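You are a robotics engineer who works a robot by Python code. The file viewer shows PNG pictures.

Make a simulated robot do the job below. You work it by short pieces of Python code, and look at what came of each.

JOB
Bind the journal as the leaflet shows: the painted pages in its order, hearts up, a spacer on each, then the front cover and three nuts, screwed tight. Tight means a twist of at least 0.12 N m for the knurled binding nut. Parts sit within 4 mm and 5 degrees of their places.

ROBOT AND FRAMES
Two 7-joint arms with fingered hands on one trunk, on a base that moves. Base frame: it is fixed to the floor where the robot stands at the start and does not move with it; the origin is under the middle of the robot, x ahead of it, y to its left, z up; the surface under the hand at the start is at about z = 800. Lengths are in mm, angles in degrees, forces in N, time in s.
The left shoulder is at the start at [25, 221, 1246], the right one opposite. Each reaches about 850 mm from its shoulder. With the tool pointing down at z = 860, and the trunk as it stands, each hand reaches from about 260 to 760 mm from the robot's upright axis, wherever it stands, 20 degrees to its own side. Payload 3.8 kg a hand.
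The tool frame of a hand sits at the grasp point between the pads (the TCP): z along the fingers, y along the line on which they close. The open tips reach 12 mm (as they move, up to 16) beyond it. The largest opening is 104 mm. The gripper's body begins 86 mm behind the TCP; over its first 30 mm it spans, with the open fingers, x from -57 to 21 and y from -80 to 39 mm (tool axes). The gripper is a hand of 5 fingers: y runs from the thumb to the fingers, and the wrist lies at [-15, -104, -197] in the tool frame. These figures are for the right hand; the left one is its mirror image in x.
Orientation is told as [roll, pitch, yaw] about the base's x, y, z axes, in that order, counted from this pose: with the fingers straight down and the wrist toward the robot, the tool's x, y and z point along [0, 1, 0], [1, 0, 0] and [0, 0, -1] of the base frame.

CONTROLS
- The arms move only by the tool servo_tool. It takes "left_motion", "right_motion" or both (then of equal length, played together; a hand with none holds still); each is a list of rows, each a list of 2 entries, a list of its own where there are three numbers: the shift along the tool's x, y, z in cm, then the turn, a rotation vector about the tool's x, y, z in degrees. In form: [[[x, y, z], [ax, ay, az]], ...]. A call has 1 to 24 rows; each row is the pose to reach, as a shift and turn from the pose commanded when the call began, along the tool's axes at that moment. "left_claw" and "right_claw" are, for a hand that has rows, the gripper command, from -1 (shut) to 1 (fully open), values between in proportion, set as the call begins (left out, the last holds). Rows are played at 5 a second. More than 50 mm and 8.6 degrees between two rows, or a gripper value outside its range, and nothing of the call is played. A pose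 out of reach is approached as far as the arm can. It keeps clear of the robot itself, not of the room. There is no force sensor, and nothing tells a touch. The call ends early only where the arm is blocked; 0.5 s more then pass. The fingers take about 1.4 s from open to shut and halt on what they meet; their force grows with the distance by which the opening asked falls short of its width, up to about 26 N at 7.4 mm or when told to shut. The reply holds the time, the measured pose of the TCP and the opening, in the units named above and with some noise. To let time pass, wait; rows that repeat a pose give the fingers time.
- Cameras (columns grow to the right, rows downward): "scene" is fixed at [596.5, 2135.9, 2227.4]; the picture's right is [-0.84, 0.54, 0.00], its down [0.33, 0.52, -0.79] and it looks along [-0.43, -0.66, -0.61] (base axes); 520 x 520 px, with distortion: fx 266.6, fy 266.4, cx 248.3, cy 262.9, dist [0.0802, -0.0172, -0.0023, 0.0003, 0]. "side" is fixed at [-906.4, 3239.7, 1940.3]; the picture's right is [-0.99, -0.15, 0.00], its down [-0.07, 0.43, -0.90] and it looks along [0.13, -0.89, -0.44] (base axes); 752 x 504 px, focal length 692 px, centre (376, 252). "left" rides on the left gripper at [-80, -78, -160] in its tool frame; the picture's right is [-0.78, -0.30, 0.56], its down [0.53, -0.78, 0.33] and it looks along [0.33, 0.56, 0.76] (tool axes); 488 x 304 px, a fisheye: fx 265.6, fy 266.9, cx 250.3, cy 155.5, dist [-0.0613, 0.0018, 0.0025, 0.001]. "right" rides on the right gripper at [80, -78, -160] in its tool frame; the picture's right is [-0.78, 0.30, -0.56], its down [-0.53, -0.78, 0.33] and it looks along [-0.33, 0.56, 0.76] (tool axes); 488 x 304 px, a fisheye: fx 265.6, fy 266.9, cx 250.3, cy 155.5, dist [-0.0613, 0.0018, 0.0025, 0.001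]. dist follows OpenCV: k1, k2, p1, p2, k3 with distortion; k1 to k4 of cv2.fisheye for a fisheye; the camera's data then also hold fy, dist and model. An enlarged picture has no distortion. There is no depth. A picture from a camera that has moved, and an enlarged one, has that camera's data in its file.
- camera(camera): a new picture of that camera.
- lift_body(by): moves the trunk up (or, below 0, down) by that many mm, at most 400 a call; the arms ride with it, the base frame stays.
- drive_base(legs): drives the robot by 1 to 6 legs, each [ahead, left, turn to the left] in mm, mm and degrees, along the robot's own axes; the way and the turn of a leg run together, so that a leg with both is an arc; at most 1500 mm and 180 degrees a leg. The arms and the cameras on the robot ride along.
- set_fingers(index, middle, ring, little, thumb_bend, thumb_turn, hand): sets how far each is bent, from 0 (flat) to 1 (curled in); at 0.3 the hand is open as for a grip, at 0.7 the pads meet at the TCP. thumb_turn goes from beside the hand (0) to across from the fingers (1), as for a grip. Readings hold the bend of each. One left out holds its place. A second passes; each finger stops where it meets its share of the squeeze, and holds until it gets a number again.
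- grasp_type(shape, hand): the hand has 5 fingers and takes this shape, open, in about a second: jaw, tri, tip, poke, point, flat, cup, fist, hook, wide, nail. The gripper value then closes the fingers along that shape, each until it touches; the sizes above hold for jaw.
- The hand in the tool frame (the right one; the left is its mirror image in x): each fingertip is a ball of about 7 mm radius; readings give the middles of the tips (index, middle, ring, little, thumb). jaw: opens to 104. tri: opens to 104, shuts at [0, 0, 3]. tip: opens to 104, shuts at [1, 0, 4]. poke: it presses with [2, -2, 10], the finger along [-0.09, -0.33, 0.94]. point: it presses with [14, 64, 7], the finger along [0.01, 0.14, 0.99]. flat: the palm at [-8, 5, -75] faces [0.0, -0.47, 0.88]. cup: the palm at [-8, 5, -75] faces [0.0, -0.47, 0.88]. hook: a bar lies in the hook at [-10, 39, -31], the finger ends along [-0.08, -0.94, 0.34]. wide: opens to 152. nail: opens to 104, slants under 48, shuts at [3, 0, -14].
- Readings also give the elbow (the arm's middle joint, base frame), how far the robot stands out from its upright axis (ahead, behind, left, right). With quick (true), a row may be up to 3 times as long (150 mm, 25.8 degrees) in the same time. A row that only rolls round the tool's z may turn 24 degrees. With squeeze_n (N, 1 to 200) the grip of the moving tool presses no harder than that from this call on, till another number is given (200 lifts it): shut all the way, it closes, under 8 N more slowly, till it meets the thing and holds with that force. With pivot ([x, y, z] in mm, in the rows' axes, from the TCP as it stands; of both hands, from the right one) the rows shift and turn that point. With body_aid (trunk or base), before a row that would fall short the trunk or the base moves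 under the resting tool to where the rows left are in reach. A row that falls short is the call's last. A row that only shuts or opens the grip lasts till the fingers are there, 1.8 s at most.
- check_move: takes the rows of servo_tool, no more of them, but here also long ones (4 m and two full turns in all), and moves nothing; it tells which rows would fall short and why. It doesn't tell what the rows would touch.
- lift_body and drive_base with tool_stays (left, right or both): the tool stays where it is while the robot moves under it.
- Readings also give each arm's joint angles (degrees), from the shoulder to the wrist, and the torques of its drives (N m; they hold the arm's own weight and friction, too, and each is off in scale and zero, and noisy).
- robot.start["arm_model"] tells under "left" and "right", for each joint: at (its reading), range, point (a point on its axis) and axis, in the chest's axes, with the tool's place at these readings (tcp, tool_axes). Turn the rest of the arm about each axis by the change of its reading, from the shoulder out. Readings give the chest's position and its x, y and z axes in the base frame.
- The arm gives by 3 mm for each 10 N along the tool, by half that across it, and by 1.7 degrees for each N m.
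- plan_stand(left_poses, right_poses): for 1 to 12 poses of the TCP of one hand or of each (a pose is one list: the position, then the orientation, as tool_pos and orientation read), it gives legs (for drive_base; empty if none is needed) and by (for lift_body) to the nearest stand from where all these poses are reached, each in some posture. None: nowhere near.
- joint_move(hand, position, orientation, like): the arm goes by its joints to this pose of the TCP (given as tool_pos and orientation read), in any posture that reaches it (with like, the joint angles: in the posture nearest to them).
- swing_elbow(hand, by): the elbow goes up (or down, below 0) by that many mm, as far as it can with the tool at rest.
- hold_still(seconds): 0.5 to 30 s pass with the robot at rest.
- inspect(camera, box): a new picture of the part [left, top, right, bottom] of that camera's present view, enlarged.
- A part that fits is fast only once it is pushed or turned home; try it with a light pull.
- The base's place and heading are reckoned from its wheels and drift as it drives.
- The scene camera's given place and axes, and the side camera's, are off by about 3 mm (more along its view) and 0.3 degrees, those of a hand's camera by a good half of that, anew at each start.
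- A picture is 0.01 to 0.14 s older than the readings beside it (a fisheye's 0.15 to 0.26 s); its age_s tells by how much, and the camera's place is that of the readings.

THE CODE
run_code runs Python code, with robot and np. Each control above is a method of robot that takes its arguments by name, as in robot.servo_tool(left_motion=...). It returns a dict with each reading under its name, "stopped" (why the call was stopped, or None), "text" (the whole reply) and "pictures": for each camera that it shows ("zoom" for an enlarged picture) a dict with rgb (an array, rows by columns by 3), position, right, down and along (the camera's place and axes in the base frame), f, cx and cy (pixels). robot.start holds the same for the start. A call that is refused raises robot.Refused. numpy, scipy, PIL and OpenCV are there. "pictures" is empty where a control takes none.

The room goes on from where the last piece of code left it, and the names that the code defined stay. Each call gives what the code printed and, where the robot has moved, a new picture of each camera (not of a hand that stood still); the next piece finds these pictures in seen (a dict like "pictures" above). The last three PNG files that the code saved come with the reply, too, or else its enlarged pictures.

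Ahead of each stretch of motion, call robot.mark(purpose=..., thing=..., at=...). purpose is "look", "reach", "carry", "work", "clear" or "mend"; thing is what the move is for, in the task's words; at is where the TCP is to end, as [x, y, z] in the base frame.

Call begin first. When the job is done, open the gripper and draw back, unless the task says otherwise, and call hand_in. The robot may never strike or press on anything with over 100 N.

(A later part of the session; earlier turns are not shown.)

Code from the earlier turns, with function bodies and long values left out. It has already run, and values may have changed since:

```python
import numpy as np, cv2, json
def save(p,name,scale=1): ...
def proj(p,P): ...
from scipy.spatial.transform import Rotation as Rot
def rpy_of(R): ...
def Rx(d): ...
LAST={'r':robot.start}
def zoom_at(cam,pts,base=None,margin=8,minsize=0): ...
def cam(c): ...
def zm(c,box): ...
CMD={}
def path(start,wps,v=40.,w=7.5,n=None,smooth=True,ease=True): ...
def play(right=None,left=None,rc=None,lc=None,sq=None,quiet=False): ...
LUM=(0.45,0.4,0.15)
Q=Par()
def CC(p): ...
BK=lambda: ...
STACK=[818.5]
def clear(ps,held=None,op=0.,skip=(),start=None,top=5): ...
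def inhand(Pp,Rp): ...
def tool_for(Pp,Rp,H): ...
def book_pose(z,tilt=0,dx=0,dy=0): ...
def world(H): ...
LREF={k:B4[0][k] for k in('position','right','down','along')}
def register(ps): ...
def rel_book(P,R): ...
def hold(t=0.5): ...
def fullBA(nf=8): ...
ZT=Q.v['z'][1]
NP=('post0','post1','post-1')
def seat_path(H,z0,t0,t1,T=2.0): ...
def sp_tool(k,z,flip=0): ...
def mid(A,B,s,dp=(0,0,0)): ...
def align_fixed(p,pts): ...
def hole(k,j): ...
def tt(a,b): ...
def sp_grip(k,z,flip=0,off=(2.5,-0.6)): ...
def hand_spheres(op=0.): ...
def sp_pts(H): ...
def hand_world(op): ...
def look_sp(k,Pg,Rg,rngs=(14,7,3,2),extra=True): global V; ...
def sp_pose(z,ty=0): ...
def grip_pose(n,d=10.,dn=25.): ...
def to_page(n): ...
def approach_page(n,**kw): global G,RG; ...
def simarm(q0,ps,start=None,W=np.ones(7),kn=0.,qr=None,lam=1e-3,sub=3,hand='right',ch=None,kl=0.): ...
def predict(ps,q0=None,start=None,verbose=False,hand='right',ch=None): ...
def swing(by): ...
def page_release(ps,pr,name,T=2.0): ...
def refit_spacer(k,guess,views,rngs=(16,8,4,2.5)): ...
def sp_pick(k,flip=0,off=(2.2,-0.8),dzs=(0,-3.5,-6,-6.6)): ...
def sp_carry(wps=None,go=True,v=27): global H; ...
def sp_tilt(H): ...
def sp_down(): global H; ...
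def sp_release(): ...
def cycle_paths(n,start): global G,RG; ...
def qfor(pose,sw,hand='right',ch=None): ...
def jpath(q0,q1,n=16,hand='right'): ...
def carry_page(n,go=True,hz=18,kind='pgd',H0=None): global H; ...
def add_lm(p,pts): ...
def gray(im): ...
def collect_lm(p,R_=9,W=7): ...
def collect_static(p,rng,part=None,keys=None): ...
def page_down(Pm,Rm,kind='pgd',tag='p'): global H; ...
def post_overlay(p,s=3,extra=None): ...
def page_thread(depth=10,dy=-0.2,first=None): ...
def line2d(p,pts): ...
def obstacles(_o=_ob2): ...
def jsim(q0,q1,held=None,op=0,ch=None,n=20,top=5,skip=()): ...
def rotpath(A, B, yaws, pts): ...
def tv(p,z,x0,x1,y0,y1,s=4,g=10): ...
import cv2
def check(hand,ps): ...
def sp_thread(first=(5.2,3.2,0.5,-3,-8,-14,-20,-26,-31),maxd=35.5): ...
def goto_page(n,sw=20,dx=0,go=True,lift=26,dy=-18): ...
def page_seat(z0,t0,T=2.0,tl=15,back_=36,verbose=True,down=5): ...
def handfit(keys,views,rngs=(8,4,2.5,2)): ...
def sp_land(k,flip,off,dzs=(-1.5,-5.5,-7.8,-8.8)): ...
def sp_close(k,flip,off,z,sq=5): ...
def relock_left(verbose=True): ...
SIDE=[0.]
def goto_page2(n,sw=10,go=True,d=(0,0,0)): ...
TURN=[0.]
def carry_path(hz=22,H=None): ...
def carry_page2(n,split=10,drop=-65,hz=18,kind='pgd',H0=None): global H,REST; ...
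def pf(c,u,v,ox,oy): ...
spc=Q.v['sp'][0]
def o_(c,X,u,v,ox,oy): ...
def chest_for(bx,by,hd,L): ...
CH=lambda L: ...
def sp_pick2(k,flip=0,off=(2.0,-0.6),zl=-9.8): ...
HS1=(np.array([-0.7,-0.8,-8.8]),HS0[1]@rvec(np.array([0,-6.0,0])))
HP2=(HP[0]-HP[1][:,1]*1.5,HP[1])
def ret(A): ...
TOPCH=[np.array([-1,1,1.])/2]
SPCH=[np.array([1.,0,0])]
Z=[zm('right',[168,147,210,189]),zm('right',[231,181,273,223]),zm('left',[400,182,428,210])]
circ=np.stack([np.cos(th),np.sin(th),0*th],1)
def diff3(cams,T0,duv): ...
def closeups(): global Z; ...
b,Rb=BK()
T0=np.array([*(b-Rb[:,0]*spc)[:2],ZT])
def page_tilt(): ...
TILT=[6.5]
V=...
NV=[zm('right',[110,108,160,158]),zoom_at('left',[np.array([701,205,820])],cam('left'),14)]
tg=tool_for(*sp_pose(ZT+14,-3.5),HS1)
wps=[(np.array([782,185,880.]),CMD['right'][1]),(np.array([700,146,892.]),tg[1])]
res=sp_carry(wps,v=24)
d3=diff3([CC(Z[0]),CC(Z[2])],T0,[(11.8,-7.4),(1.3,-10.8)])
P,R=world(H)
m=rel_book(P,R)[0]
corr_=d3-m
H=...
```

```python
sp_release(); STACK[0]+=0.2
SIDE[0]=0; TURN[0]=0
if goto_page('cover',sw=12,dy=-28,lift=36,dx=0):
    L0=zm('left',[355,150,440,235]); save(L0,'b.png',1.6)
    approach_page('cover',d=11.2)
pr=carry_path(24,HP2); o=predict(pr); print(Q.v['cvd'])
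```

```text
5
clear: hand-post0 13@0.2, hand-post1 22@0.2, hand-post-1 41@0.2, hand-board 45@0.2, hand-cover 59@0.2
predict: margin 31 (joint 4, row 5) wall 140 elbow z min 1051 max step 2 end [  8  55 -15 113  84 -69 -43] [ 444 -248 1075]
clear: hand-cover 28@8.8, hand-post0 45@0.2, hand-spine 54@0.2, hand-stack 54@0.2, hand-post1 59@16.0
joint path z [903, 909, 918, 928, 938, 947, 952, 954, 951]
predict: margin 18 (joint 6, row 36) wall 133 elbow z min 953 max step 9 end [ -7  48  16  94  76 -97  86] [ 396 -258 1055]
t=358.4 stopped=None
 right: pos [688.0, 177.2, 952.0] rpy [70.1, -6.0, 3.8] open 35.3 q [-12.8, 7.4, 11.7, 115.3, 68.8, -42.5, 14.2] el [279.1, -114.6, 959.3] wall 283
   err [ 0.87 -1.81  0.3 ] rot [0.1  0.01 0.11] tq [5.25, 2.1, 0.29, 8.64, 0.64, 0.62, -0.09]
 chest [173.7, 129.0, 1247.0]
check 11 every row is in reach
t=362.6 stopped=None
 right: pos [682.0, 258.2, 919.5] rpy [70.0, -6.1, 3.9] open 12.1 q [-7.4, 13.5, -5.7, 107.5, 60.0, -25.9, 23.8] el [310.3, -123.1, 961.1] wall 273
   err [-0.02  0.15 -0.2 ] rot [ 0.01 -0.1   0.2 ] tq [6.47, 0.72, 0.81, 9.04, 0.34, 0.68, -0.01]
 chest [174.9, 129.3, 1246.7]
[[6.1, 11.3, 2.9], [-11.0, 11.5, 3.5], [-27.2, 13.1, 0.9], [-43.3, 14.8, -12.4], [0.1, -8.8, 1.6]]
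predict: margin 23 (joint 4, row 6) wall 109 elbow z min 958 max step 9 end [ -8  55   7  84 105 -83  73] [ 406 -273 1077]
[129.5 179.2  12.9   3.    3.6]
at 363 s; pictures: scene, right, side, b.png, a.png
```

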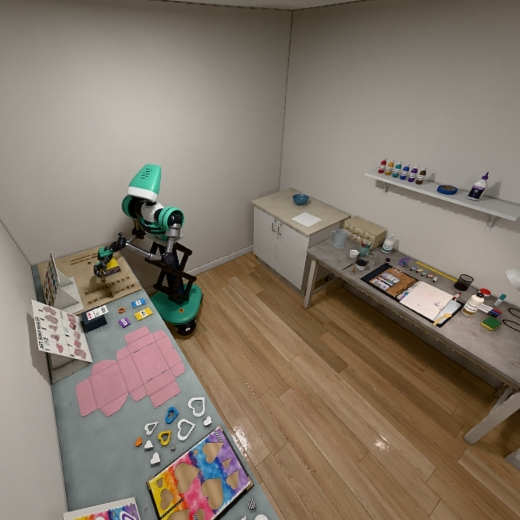

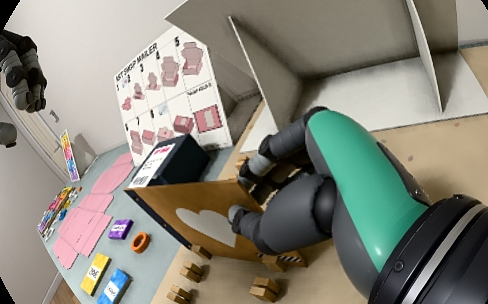

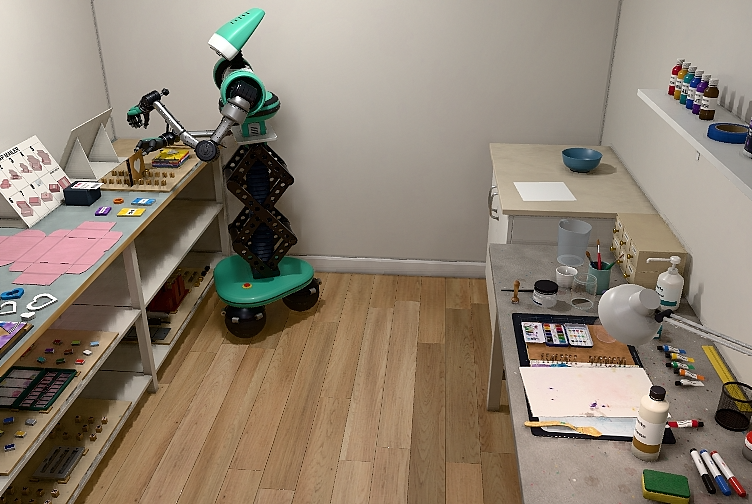

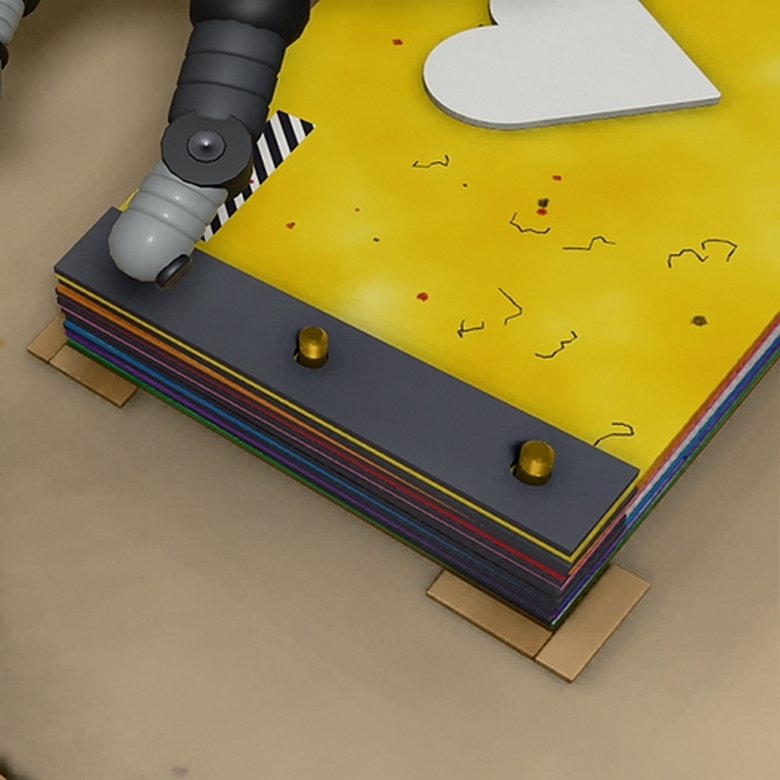

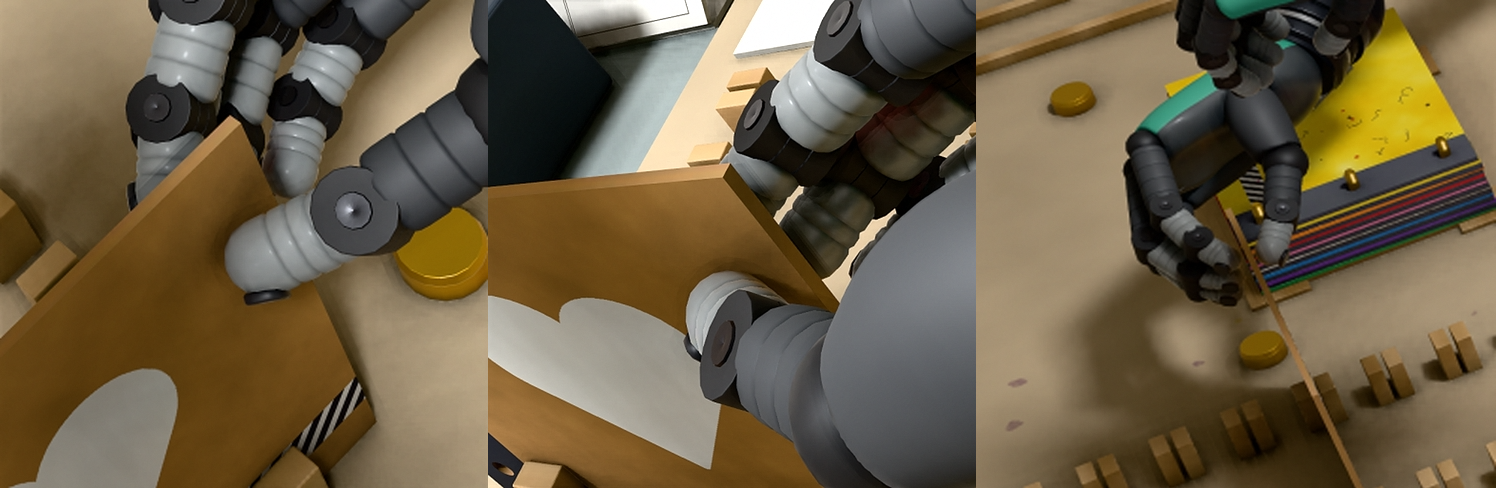

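```python
Lz=zm('left',[355,150,440,235]); Ln=zm('left',[400,182,428,210]); Sz=zoom_at('scene',[np.array([628,135,850.])],None,9)
register([Lz,Ln]); 
c=CC(Ln); im=Ln['rgb'].copy()
for j in(-1,0):
    for X,col in((np.array([*(b+Rb[:,0]*j*spc)[:2],ZT])+2*circ,(0,255,0)),(np.array([*(b+Rb[:,0]*j*spc)[:2],STACK[0]])+3.62*circ,(0,255,255))):
        for u,v in proj(c,X)[::3]: cv2.circle(im,(int(round(u-.5)),int(round(v-.5))),0,col,-1)
save(im,'a.png',2.6); save(Sz,'b.png',1.8); save(Lz,'c.png',1.6); print(STACK,ZT)
```

```text
[np.float64(857.9588419716965)] 866.8299190123894
at 363 s; pictures: a.png, b.png, c.png
```

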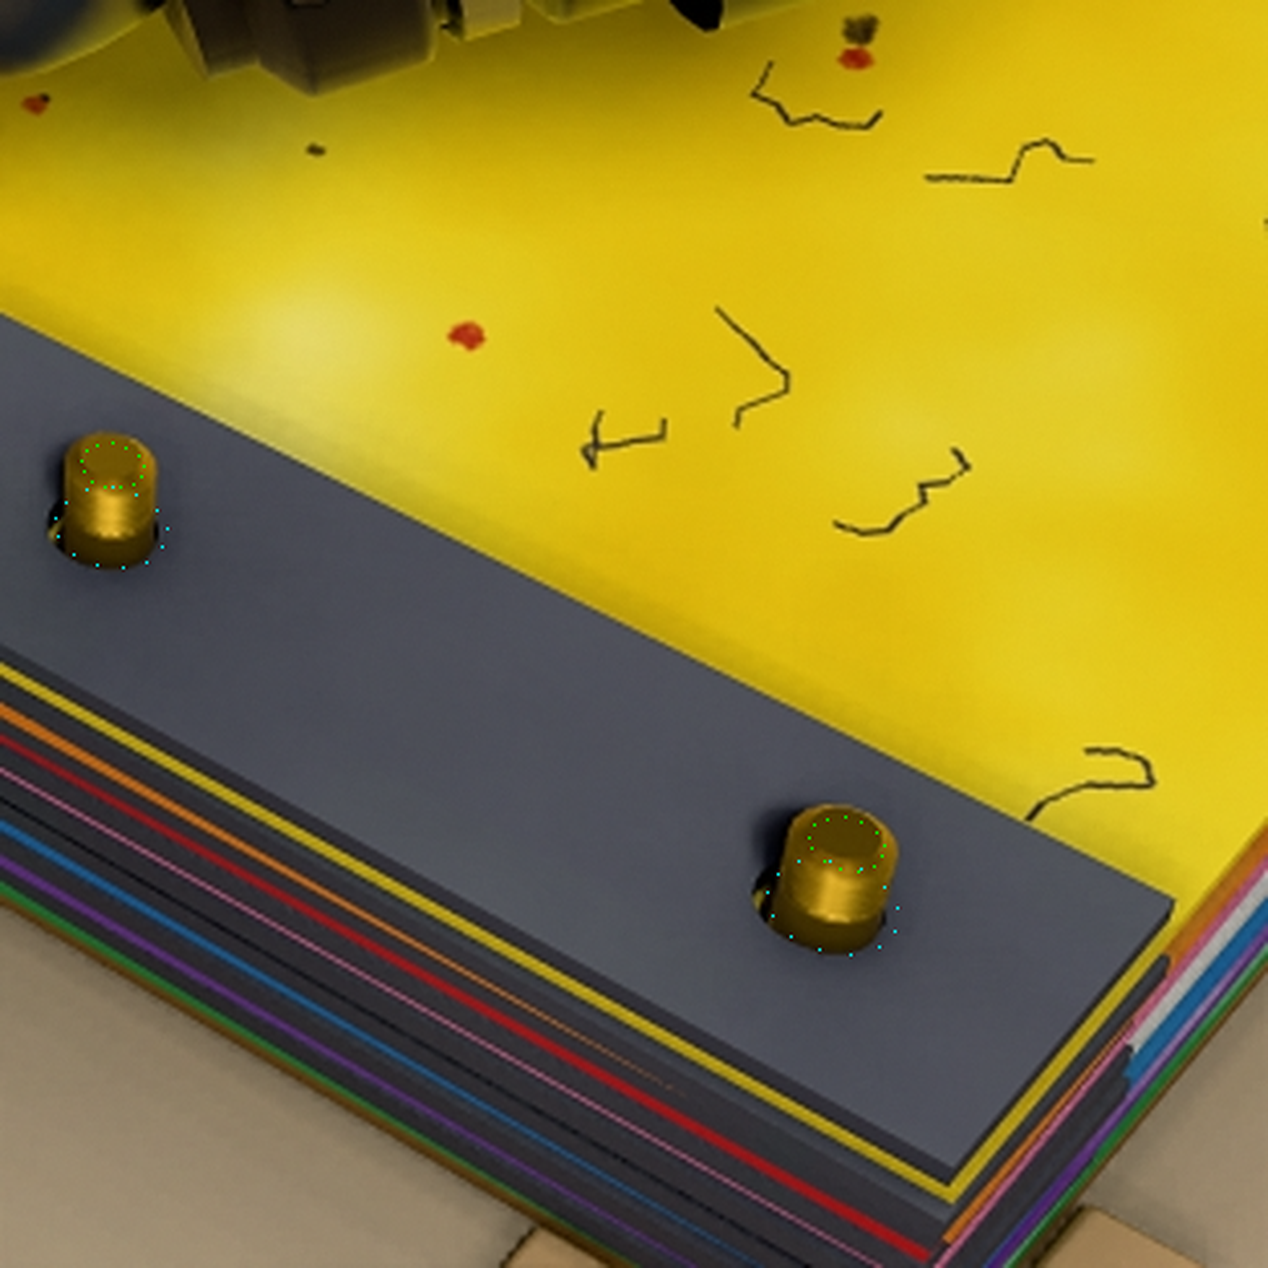

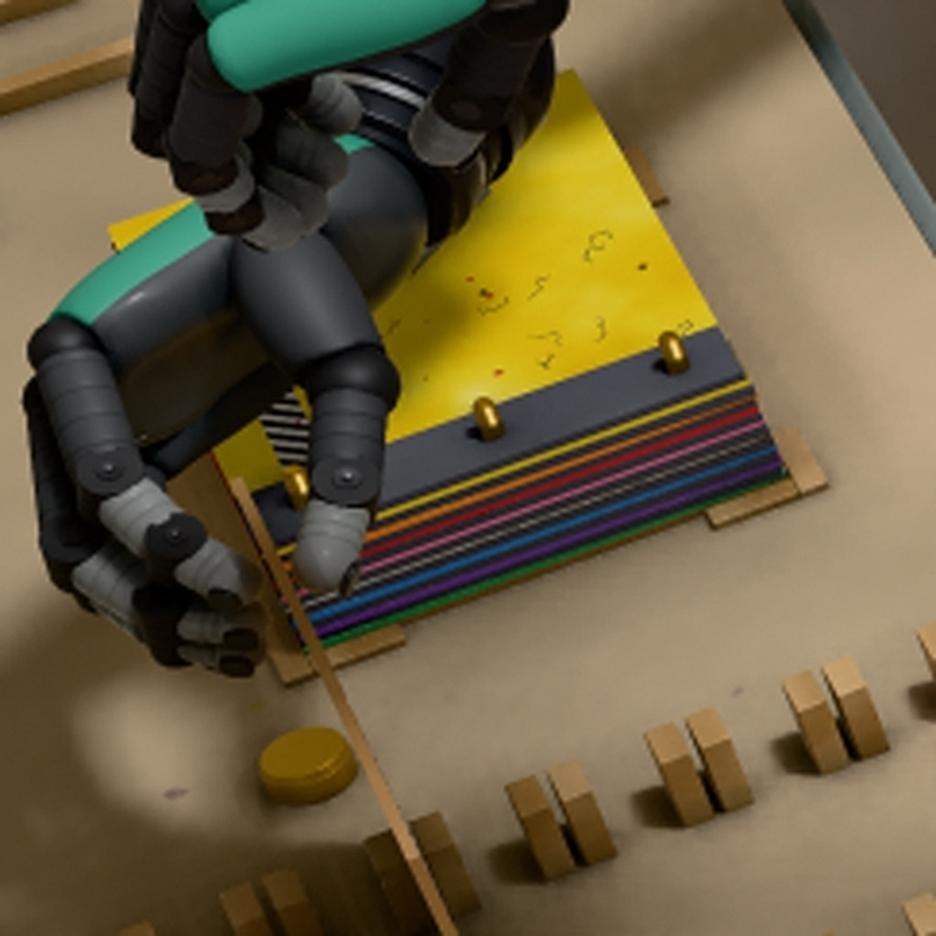

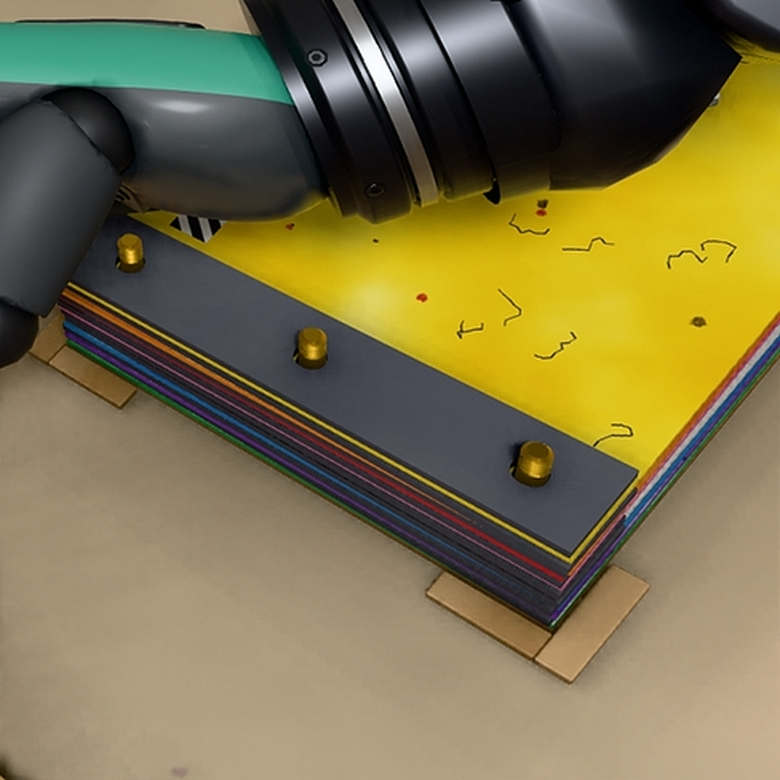

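```python
HP3=(HP2[0]+np.array([0,0.5,0]),HP2[1])
res=carry_page2('cover',H0=HP3,split=9,drop=-30,hz=27,kind='cvd')
if res: Pm,Rm=res
```

```text
clear: hand-stack 14@18.0, part-post1 20@2.2, part-post0 22@9.2, part-post-1 26@18.0, part-spine 27@1.8, part-stack 30@1.8, part-blocks 31@0.2
predict: margin 23 (joint 4, row 6) wall 183 elbow z min 958 max step 8 end [-23  25  25 119  92 -42  14] [ 283 -214 1000]
check 9 every row is in reach
[[6.6, 5.2, 4.4], [-11.2, 5.6, 5.1], [-27.2, 2.6, 1.5], [-41.8, 3.9, -11.7], [0.1, -7.9, 2.9]]
t=365.8 stopped=None
 right: pos [693.8, 67.2, 993.4] rpy [69.9, -6.2, 3.8] open 0.0 q [-23.5, 26.2, 24.4, 118.6, 92.4, -41.4, 13.1] el [284.7, -220.0, 1003.8] wall 177
   err [-0.8  -0.04 -0.21] rot [-0.09 -0.21  0.09] tq [4.45, 5.41, 2.79, 7.49, 0.77, 0.62, -0.06]
 chest [174.9, 128.9, 1246.8]
predict: margin 25 (joint 4, row 1) wall 104 elbow z min 1011 max step 10 end [ -9  56   6  85 107 -82  74] [ 406 -277 1082]
check 13 every row is in reach
t=368.9 stopped=None
 right: pos [676.8, -18.4, 896.9] rpy [59.9, 80.8, -7.9] open 0.0 q [-8.8, 55.8, 6.9, 85.0, 106.3, -82.9, 73.8] el [407.0, -275.4, 1082.8] wall 115
   err [ 0.06 -0.84 -1.04] rot [-0.16  0.12  0.07] tq [6.98, 11.61, 5.48, 4.82, 1.21, -0.21, -0.08]
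 chest [174.8, 129.0, 1246.8]
[[6.5, 7.1, 3.8], [-9.6, 3.9, 4.6], [-26.4, 0.0, -0.1], [-43.3, 2.0, -12.3], [2.1, -6.4, 1.7]]
inliers part [('l', 120, 130), ('l', 154, 194), ('r', 40, 44), ('r', 112, 135)] static [('l', 'W', 60), ('l', 'W', 120)]
  ('L', 62) [-0.42 -0.21  0.36  0.05 -0.01  0.04]
  ('R', 62) [ 1.07 -0.44  1.31  0.02  0.05 -0.02]
holes - post tops [[-0.82, -1.55, 24.62], [-0.95, -0.83, 21.07], [-1.08, -0.11, 17.51]] rot [-5.16  4.06  1.01]
at 369 s; pictures: scene, right, side, a.png
```

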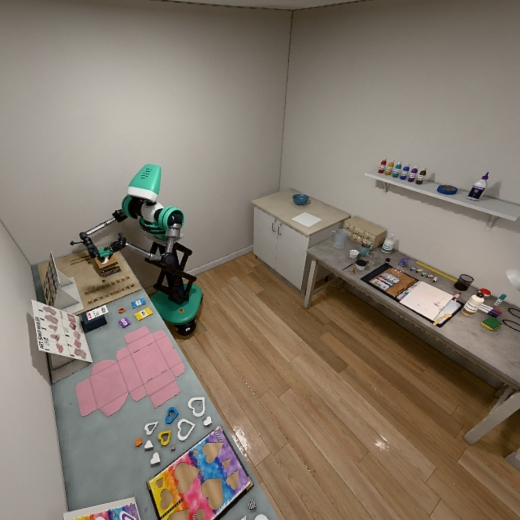

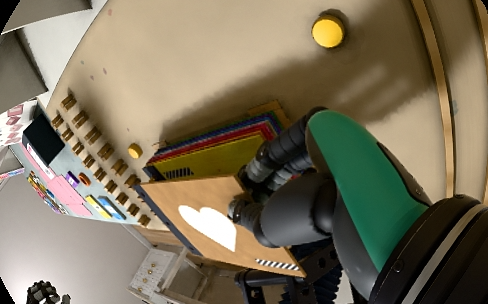

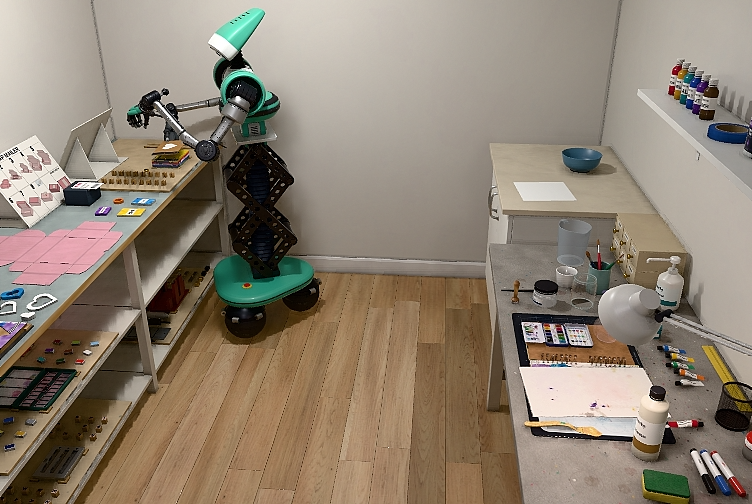

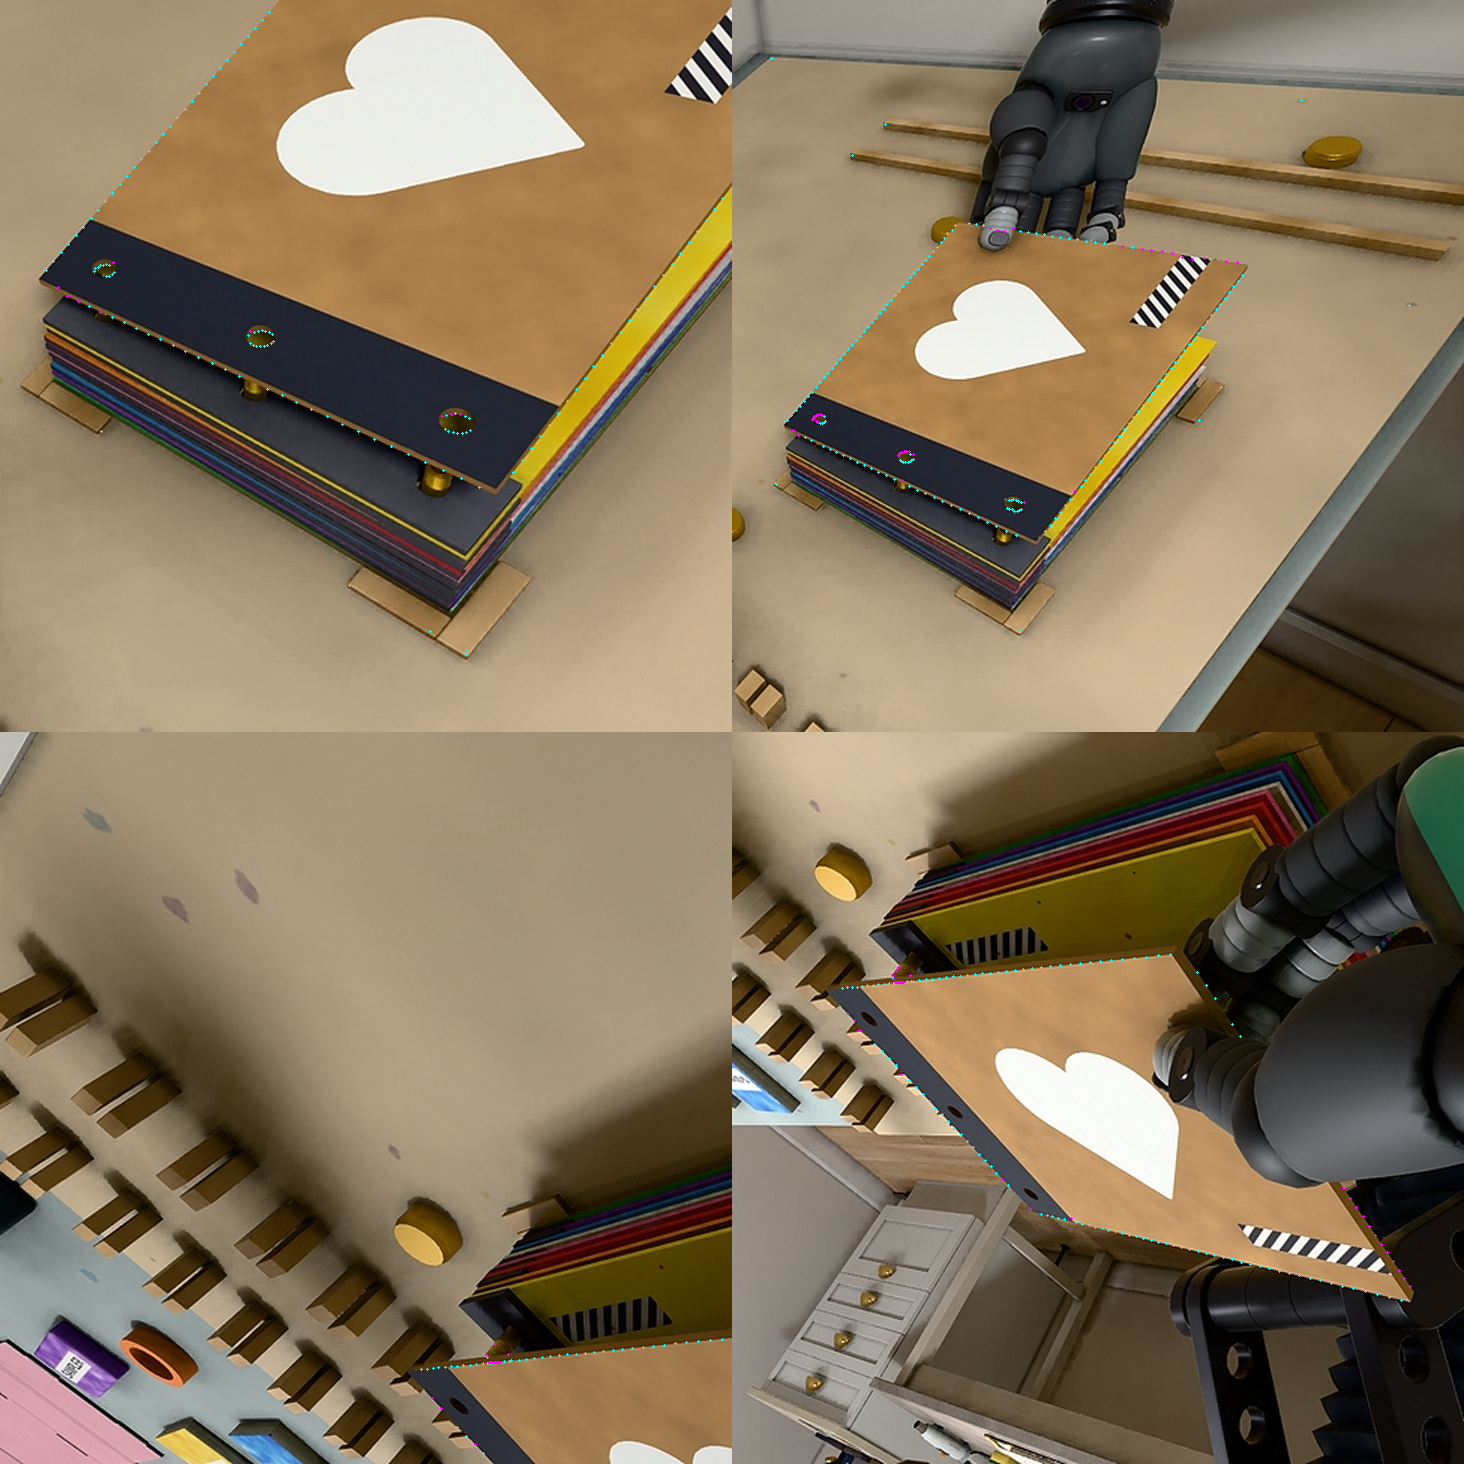

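```python
TILT[0]=7.0; Hn=inhand(Pm,Rm)
c=clear([tool_for(*book_pose(ZT+6.5,7),Hn),tool_for(*book_pose(ZT+1,7.6),Hn),tool_for(*book_pose(ZT-2.4,9.5),Hn)],skip=NP); predict([tool_for(*book_pose(ZT+6.5,7),Hn)])
def cover_close(P,R):
    Zc=[zm('left',[404,186,426,208]),zm('left',[378,172,400,194]),zm('left',[357,160,379,182])]; ims=[]
    for z in Zc: z.update(LREF); z.pop('_M',None); z['sid']=V[0]['sid']
    for z,j in zip(Zc,(-1,0,1)):
        c=CC(z); im=z['rgb'].copy(); T_=np.array([*(b+Rb[:,0]*j*spc)[:2],ZT])
        u0,v0=np.round(proj(c,T_)[0]).astype(int); hw=40; v0-=8; sc=6
        im=cv2.resize(im[v0-hw:v0+hw,u0-hw:u0+hw],None,fx=sc,fy=sc,interpolation=cv2.INTER_CUBIC); im=np.clip(im*1.8,0,255).astype(np.uint8)
        for X,col in((T_+2*circ,(0,255,0)),((np.array([j*spc,0,0])+3.6*circ)@R.T+P,(0,255,255))):
            for u,v in (proj(c,X)[::2]-[u0-hw,v0-hw])*sc: cv2.circle(im,(int(round(u)),int(round(v))),2,col,-1)
        ims.append(im)
    save(np.hstack(ims),'b.png')
if c>3:
    Pm,Rm=page_down(Pm,Rm,kind='cvd'); save(np.hstack([V[0]['rgb'],V[3]['rgb']]),'a.png',1.4); cover_close(Pm,Rm)
```

```text
clear: hand-stack 4@2.0, hand-board 32@2.0, hand-N2 43@2.0, hand-rails 60@2.0, hand-wall 101@0.2
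predict: margin 37 (joint 6, row 1) wall 110 elbow z min 1081 max step 4 end [-13  55  10  89 104 -78  73] [ 393 -281 1081]
t=370.0 stopped=None
 right: pos [675.2, -17.0, 890.7] rpy [56.3, 76.4, -12.4] open 0.0 q [-12.8, 55.4, 9.4, 88.6, 103.9, -78.6, 73.1] el [395.5, -281.8, 1084.0] wall 109
   err [ 0.6  -0.07 -0.39] rot [-0.06  0.13 -0.14] tq [6.03, 10.27, 5.88, 5.07, 1.03, 0.03, -0.07]
 chest [174.7, 129.0, 1246.8]
[[6.5, 7.1, 3.8], [-9.6, 3.9, 4.6], [-26.4, 0.0, -0.1], [-43.3, 2.0, -12.3], [2.1, -6.4, 1.7]]
inliers part [('l', 123, 138), ('l', 159, 193), ('r', 44, 45), ('r', 117, 136)] static [('l', 'W', 60), ('l', 'W', 108)]
  ('L', 63) [ 0.1  -0.09  0.1   0.01  0.01 -0.  ]
  ('R', 63) [ 1.26 -0.93  1.    0.    0.03 -0.02]
holes - post tops [[1.35, 0.84, 6.53], [1.35, 0.75, 6.44], [1.35, 0.67, 6.36]] rot [-7.04  0.1  -0.09]
at 371 s; pictures: scene, right, side, a.png, b.png
```

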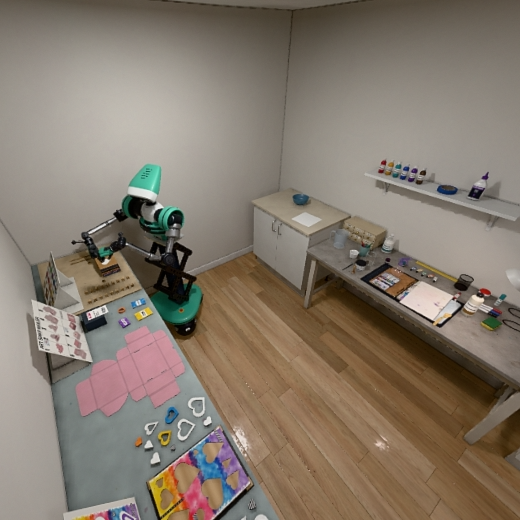

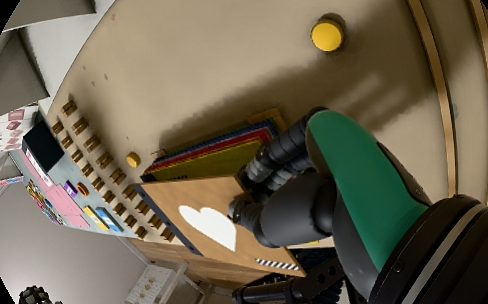

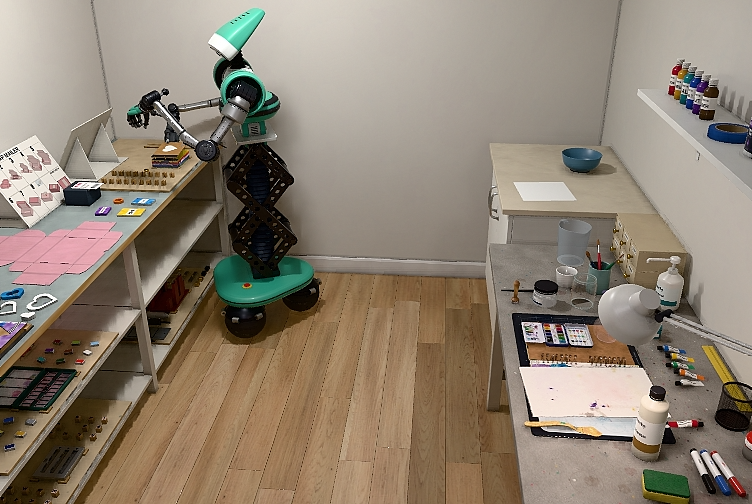

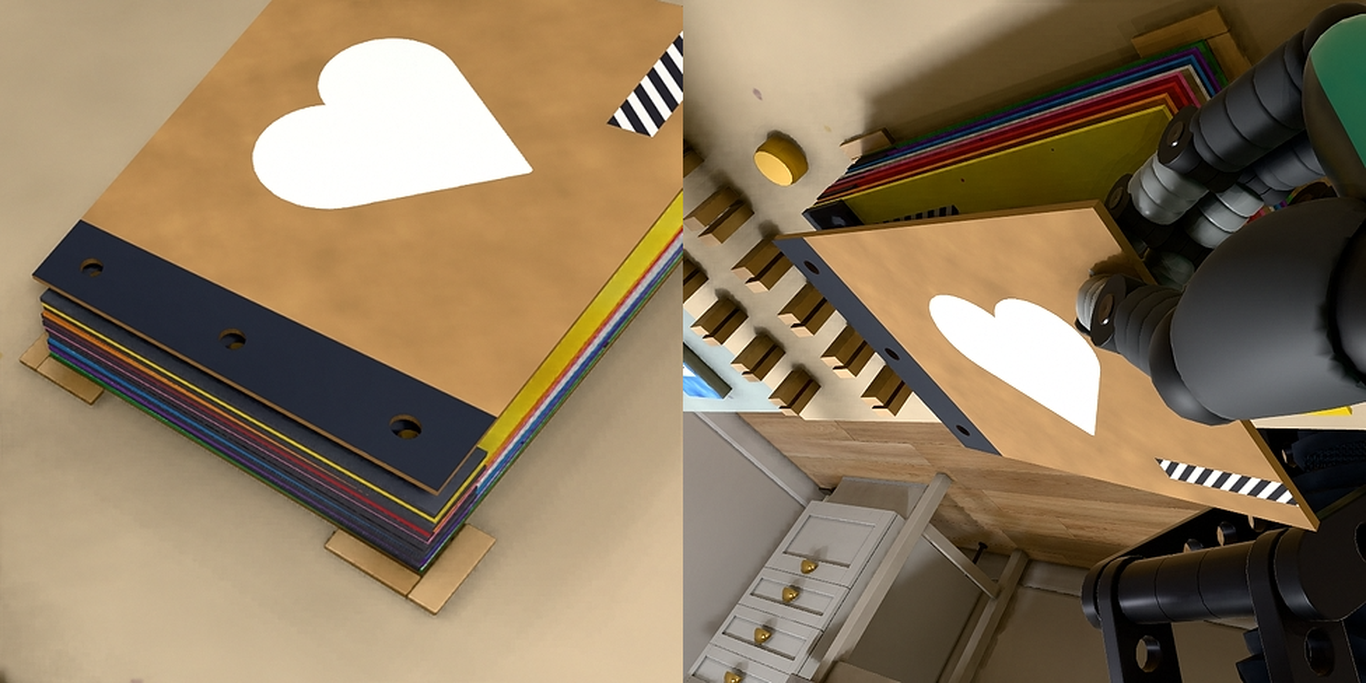

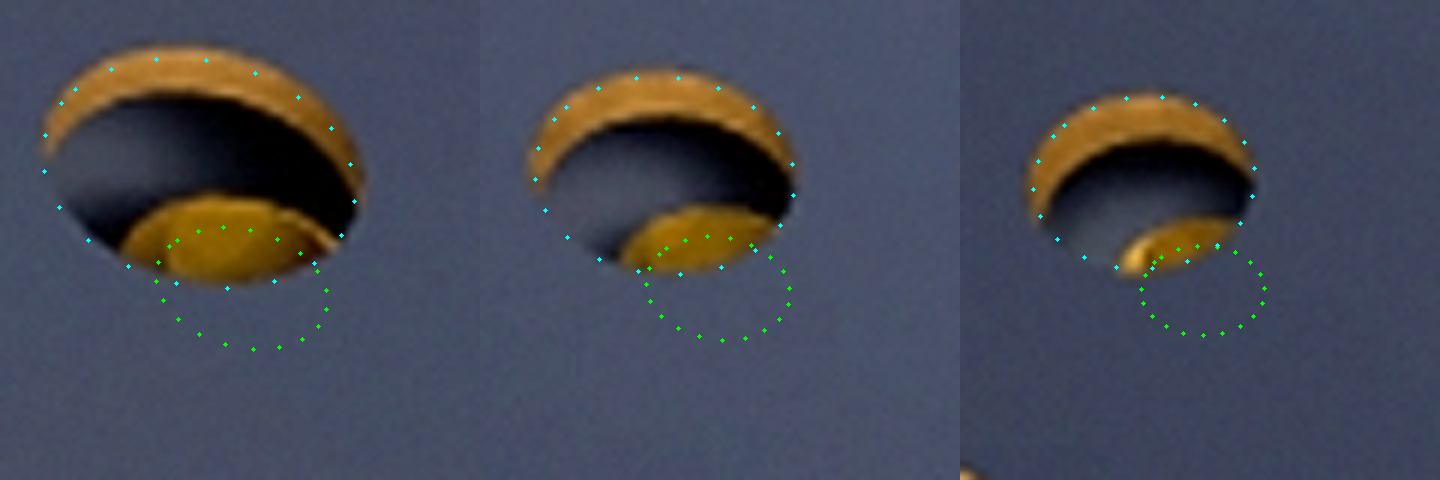

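```python
r=play(right=[tool_for(*book_pose(ZT+a,t,0.25,-0.45),H) for a,t in((4.8,7.1),(2.8,7.4),(0.6,8.0),(-1.4,9.0))]); print(r['right_fingertips'])
save(zm('left',[355,150,440,235]),'b.png',1.6)
ps,pr=page_seat(ZT-1.4,9.0,T=3.0,tl=4,back_=35)
```

```text
t=371.8 stopped=None
 right: pos [674.0, -17.3, 888.1] rpy [48.8, 75.6, -19.5] open 0.0 q [-13.5, 56.1, 9.3, 89.9, 102.4, -77.7, 74.4] el [394.2, -280.5, 1082.9] wall 111
   err [ 0.24  0.13 -0.5 ] rot [-0.07  0.08 -0.07] tq [5.77, 11.29, 5.34, 5.07, 1.02, 0.02, -0.02]
 chest [174.9, 129.0, 1246.8]
[[6.5, 7.1, 3.8], [-9.6, 3.9, 4.6], [-26.8, -1.1, 0.1], [-43.3, 2.0, -12.3], [0.8, -6.2, 3.1]]
tilt 11.125117459458787 z 894.9588419716965
clear: part-spine 3@2.0, part-stack 6@2.0, hand-stack 7@0.2, hand-board 35@0.2, part-board 47@2.0
clear: hand-stack 6@1.0, hand-board 36@6.0, hand-N2 46@6.0, hand-rails 46@6.0, hand-wall 89@6.0
predict: margin 36 (joint 6, row 8) wall 96 elbow z min 1087 max step 2 end [-18  60  13  90 100 -79  75] [ 394 -295 1102]
at 372 s; pictures: scene, right, side, b.png
```

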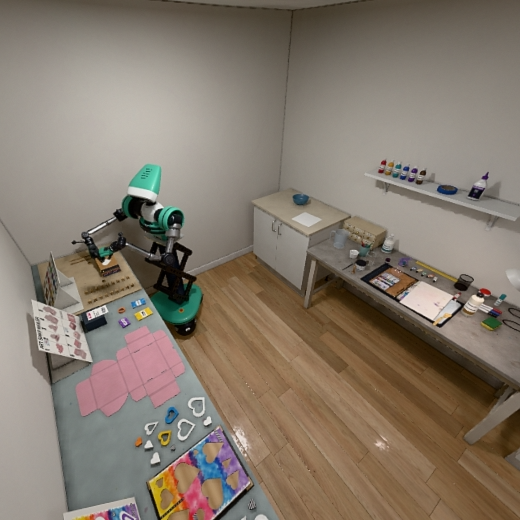

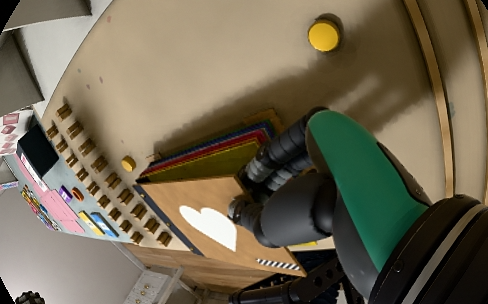

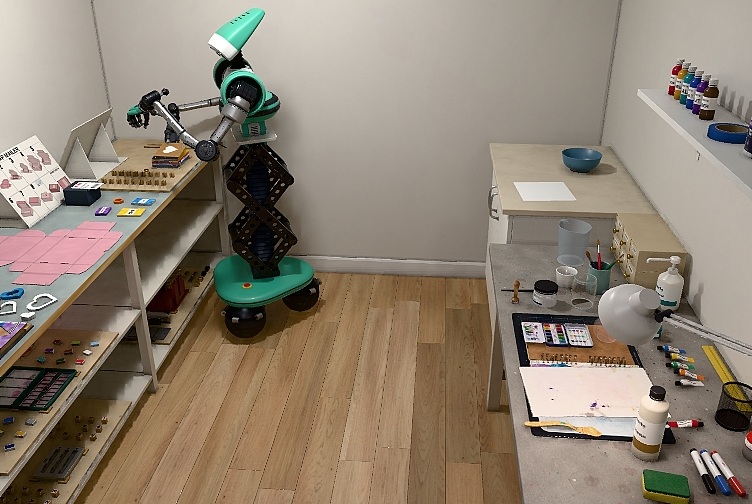

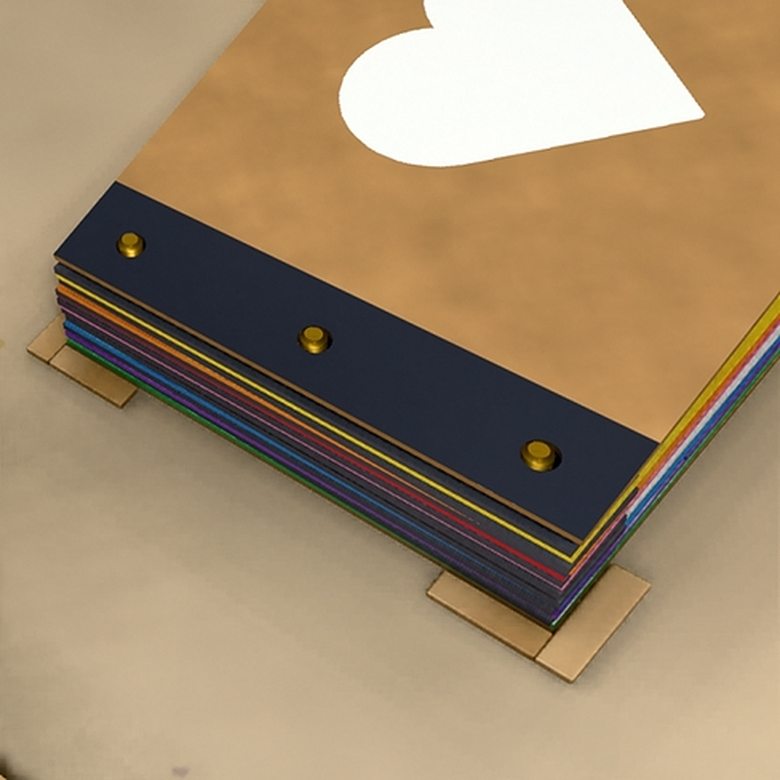

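```python
print(CMD['right'][0], rpy_of(CMD['right'][1]))
print(H)
print(LAST['r']['text'])
```

```text
[673.76 -17.43 888.6 ] [ 49.17  75.55 -19.08]
(array([ 11.68,  -0.68, 159.53]), array([[ 0.93,  0.29,  0.24],
       [ 0.23,  0.06, -0.97],
       [-0.29,  0.96, -0.01]]))
time: 371.8
left_tool_pos: [620.9, 321.9, 1081.4]
left_orientation: [-15.0, -14.8, -19.9]
left_opening: 11.6
left_shape: jaw
left_bend: [0.65, 0.66, 0.65, 0.65, 0.65, 1.0]
left_fingertips: [[-6.0, 13.3, 4.7], [11.0, 12.4, 3.4], [26.9, 14.3, -0.7], [43.2, 17.0, -12.3], [0.5, -13.5, 3.2]]
left_joint angles: [36.5, 13.1, -23.0, 112.0, 51.0, -83.7, 2.8]
left_joint torques: [12.92, -1.28, 3.41, 4.72, 0.3, 0.86, 0.01]
left_elbow: [255.1, 474.5, 1018.9]
right_tool_pos: [674.0, -17.3, 888.1]
right_orientation: [48.8, 75.6, -19.5]
right_opening: 0.0
right_shape: jaw
right_bend: [0.7, 0.71, 0.72, 0.72, 0.71, 1.0]
right_fingertips: [[6.5, 7.1, 3.8], [-9.6, 3.9, 4.6], [-26.8, -1.1, 0.1], [-43.3, 2.0, -12.3], [0.8, -6.2, 3.1]]
right_joint angles: [-13.5, 56.1, 9.3, 89.9, 102.4, -77.7, 74.4]
right_joint torques: [5.77, 11.29, 5.34, 5.07, 1.02, 0.02, -0.02]
right_elbow: [394.2, -280.5, 1082.9]
right joints allow a turn about the tool's z of: [70.0, -140.0]
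trunk travel left (down, up): [-318.0, 138.0]
robot x, y, heading: [188.6, 135.8, 25.4]
stands out: [537.0, 393.0, 340.0, 580.0]
chest position: [174.9, 129.0, 1246.8]
chest axes: [[0.9031, 0.4263, -0.0522], [-0.4269, 0.9043, 0.0001], [0.0473, 0.0222, 0.9986]]
at 372 s; pictures: none, as the robot has not moved
```

```python
P,R=world(H); print(P, Rot.from_matrix(Rb.T@R).as_euler('xyz',degrees=True))
save(np.hstack([zm('left',[350,120,475,235])['rgb'],zm('right',[70,140,290,304])['rgb']]),'a.png',1.6)
cover_close(P,R)
```

```text
[628.17 134.13 865.43] [-9.  0.  0.]
at 372 s; pictures: a.png, b.png
```

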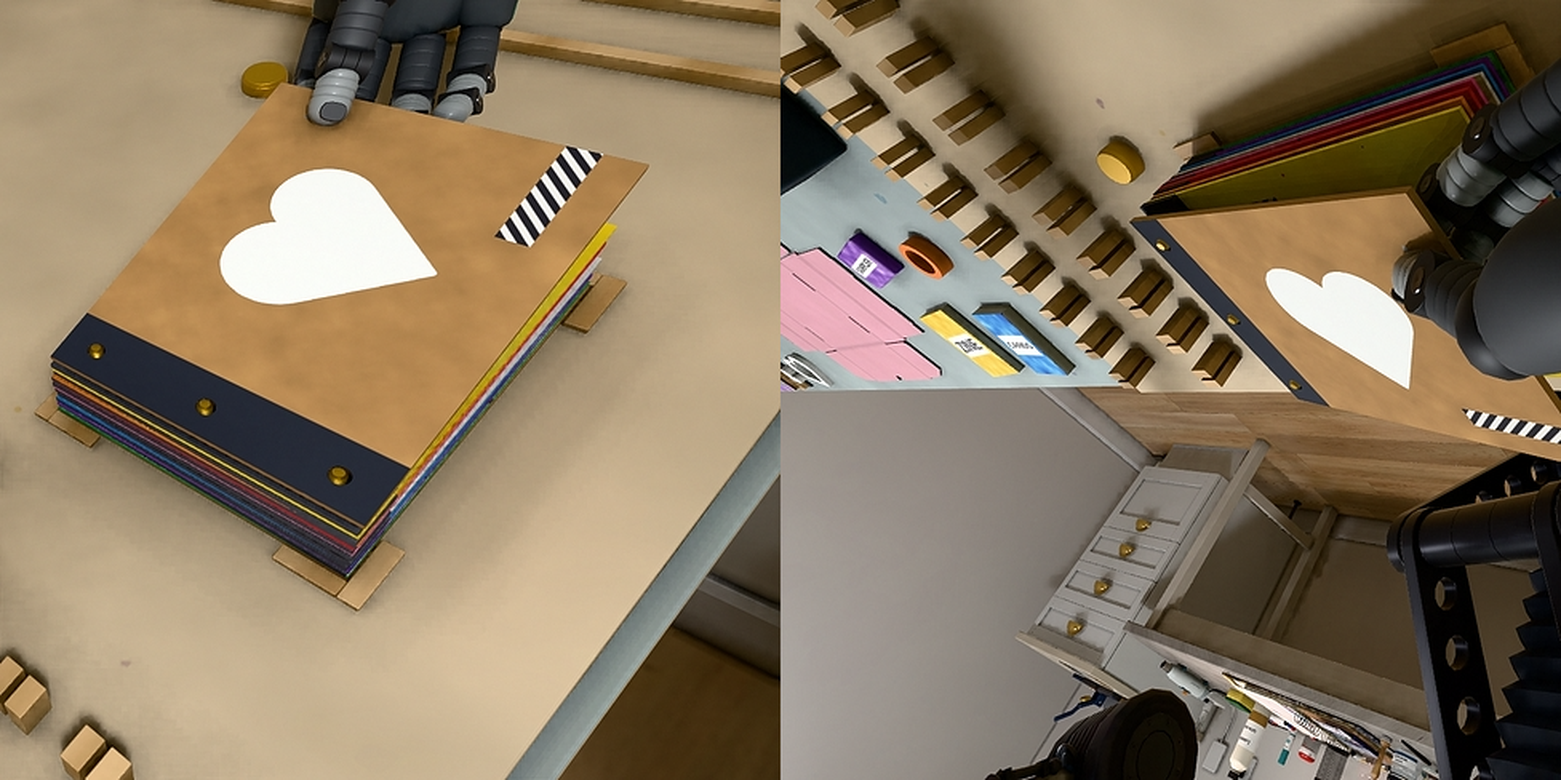

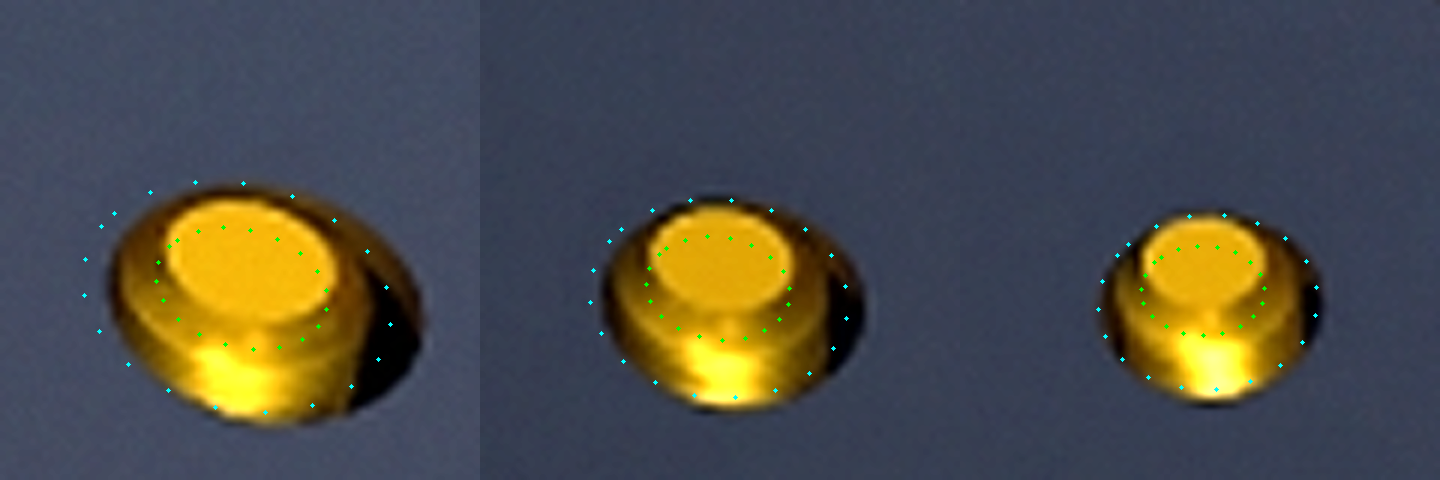

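```python
b,Rb=BK()
P0,R0=world(H)
for t1,dz,tl,down in [(9.5,1.3,4,3),(9.8,1.2,4,4),(9.8,1.2,2,4),(10,1.2,3,4)]:
    Pp=P0-[0,0,dz]; Rp=Rb@Rx(-t1)
    ps=[tool_for(Pp,Rp,H)]; P1,R1=ps[-1]; Rw=Rb@Rx(-tl)@Rb.T@R1
    pr=path(ps[-1],[(P1+[0,0,-down]-Rb[:,1]*8,Rw),(P1+[0,0,-down-1]-Rb[:,1]*35,Rw)],v=7,w=5,ease=False)
    print(t1,dz,tl,down,P1); clear(pr,op=16,start=ps[-1]); predict(ps+pr)
```

```text
9.5 1.3 4 3 [673.75 -17.22 888.65]
clear: hand-stack 2@0.2, hand-board 30@0.2, hand-rails 41@6.0, hand-N2 43@6.0, hand-wall 84@6.0
predict: margin 36 (joint 6, row 7) wall 99 elbow z min 1085 max step 2 end [-17  59  12  89 101 -79  73] [ 393 -292 1098]
9.8 1.2 4 4 [673.74 -17.09 889.55]
clear: hand-stack 3@0.5, hand-board 31@6.0, hand-rails 41@6.0, hand-N2 43@6.0, hand-wall 85@6.0
predict: margin 36 (joint 6, row 7) wall 98 elbow z min 1086 max step 2 end [-17  59  12  89 101 -79  73] [ 394 -293 1099]
9.8 1.2 2 4 [673.74 -17.09 889.55]
clear: hand-stack 2@0.5, hand-board 29@6.0, hand-rails 38@6.0, hand-N2 42@6.0, hand-wall 80@6.0
predict: margin 36 (joint 6, row 7) wall 101 elbow z min 1086 max step 1 end [-16  58  12  87 102 -79  72] [ 393 -290 1094]
10 1.2 3 4 [673.74 -17.   890.09]
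clear: hand-stack 3@0.5, hand-board 31@6.0, hand-rails 41@6.0, hand-N2 43@6.0, hand-wall 83@6.0
predict: margin 36 (joint 6, row 7) wall 99 elbow z min 1087 max step 1 end [-17  59  12  88 102 -79  73] [ 393 -292 1097]
at 372 s; pictures: none, as the robot has not moved
```

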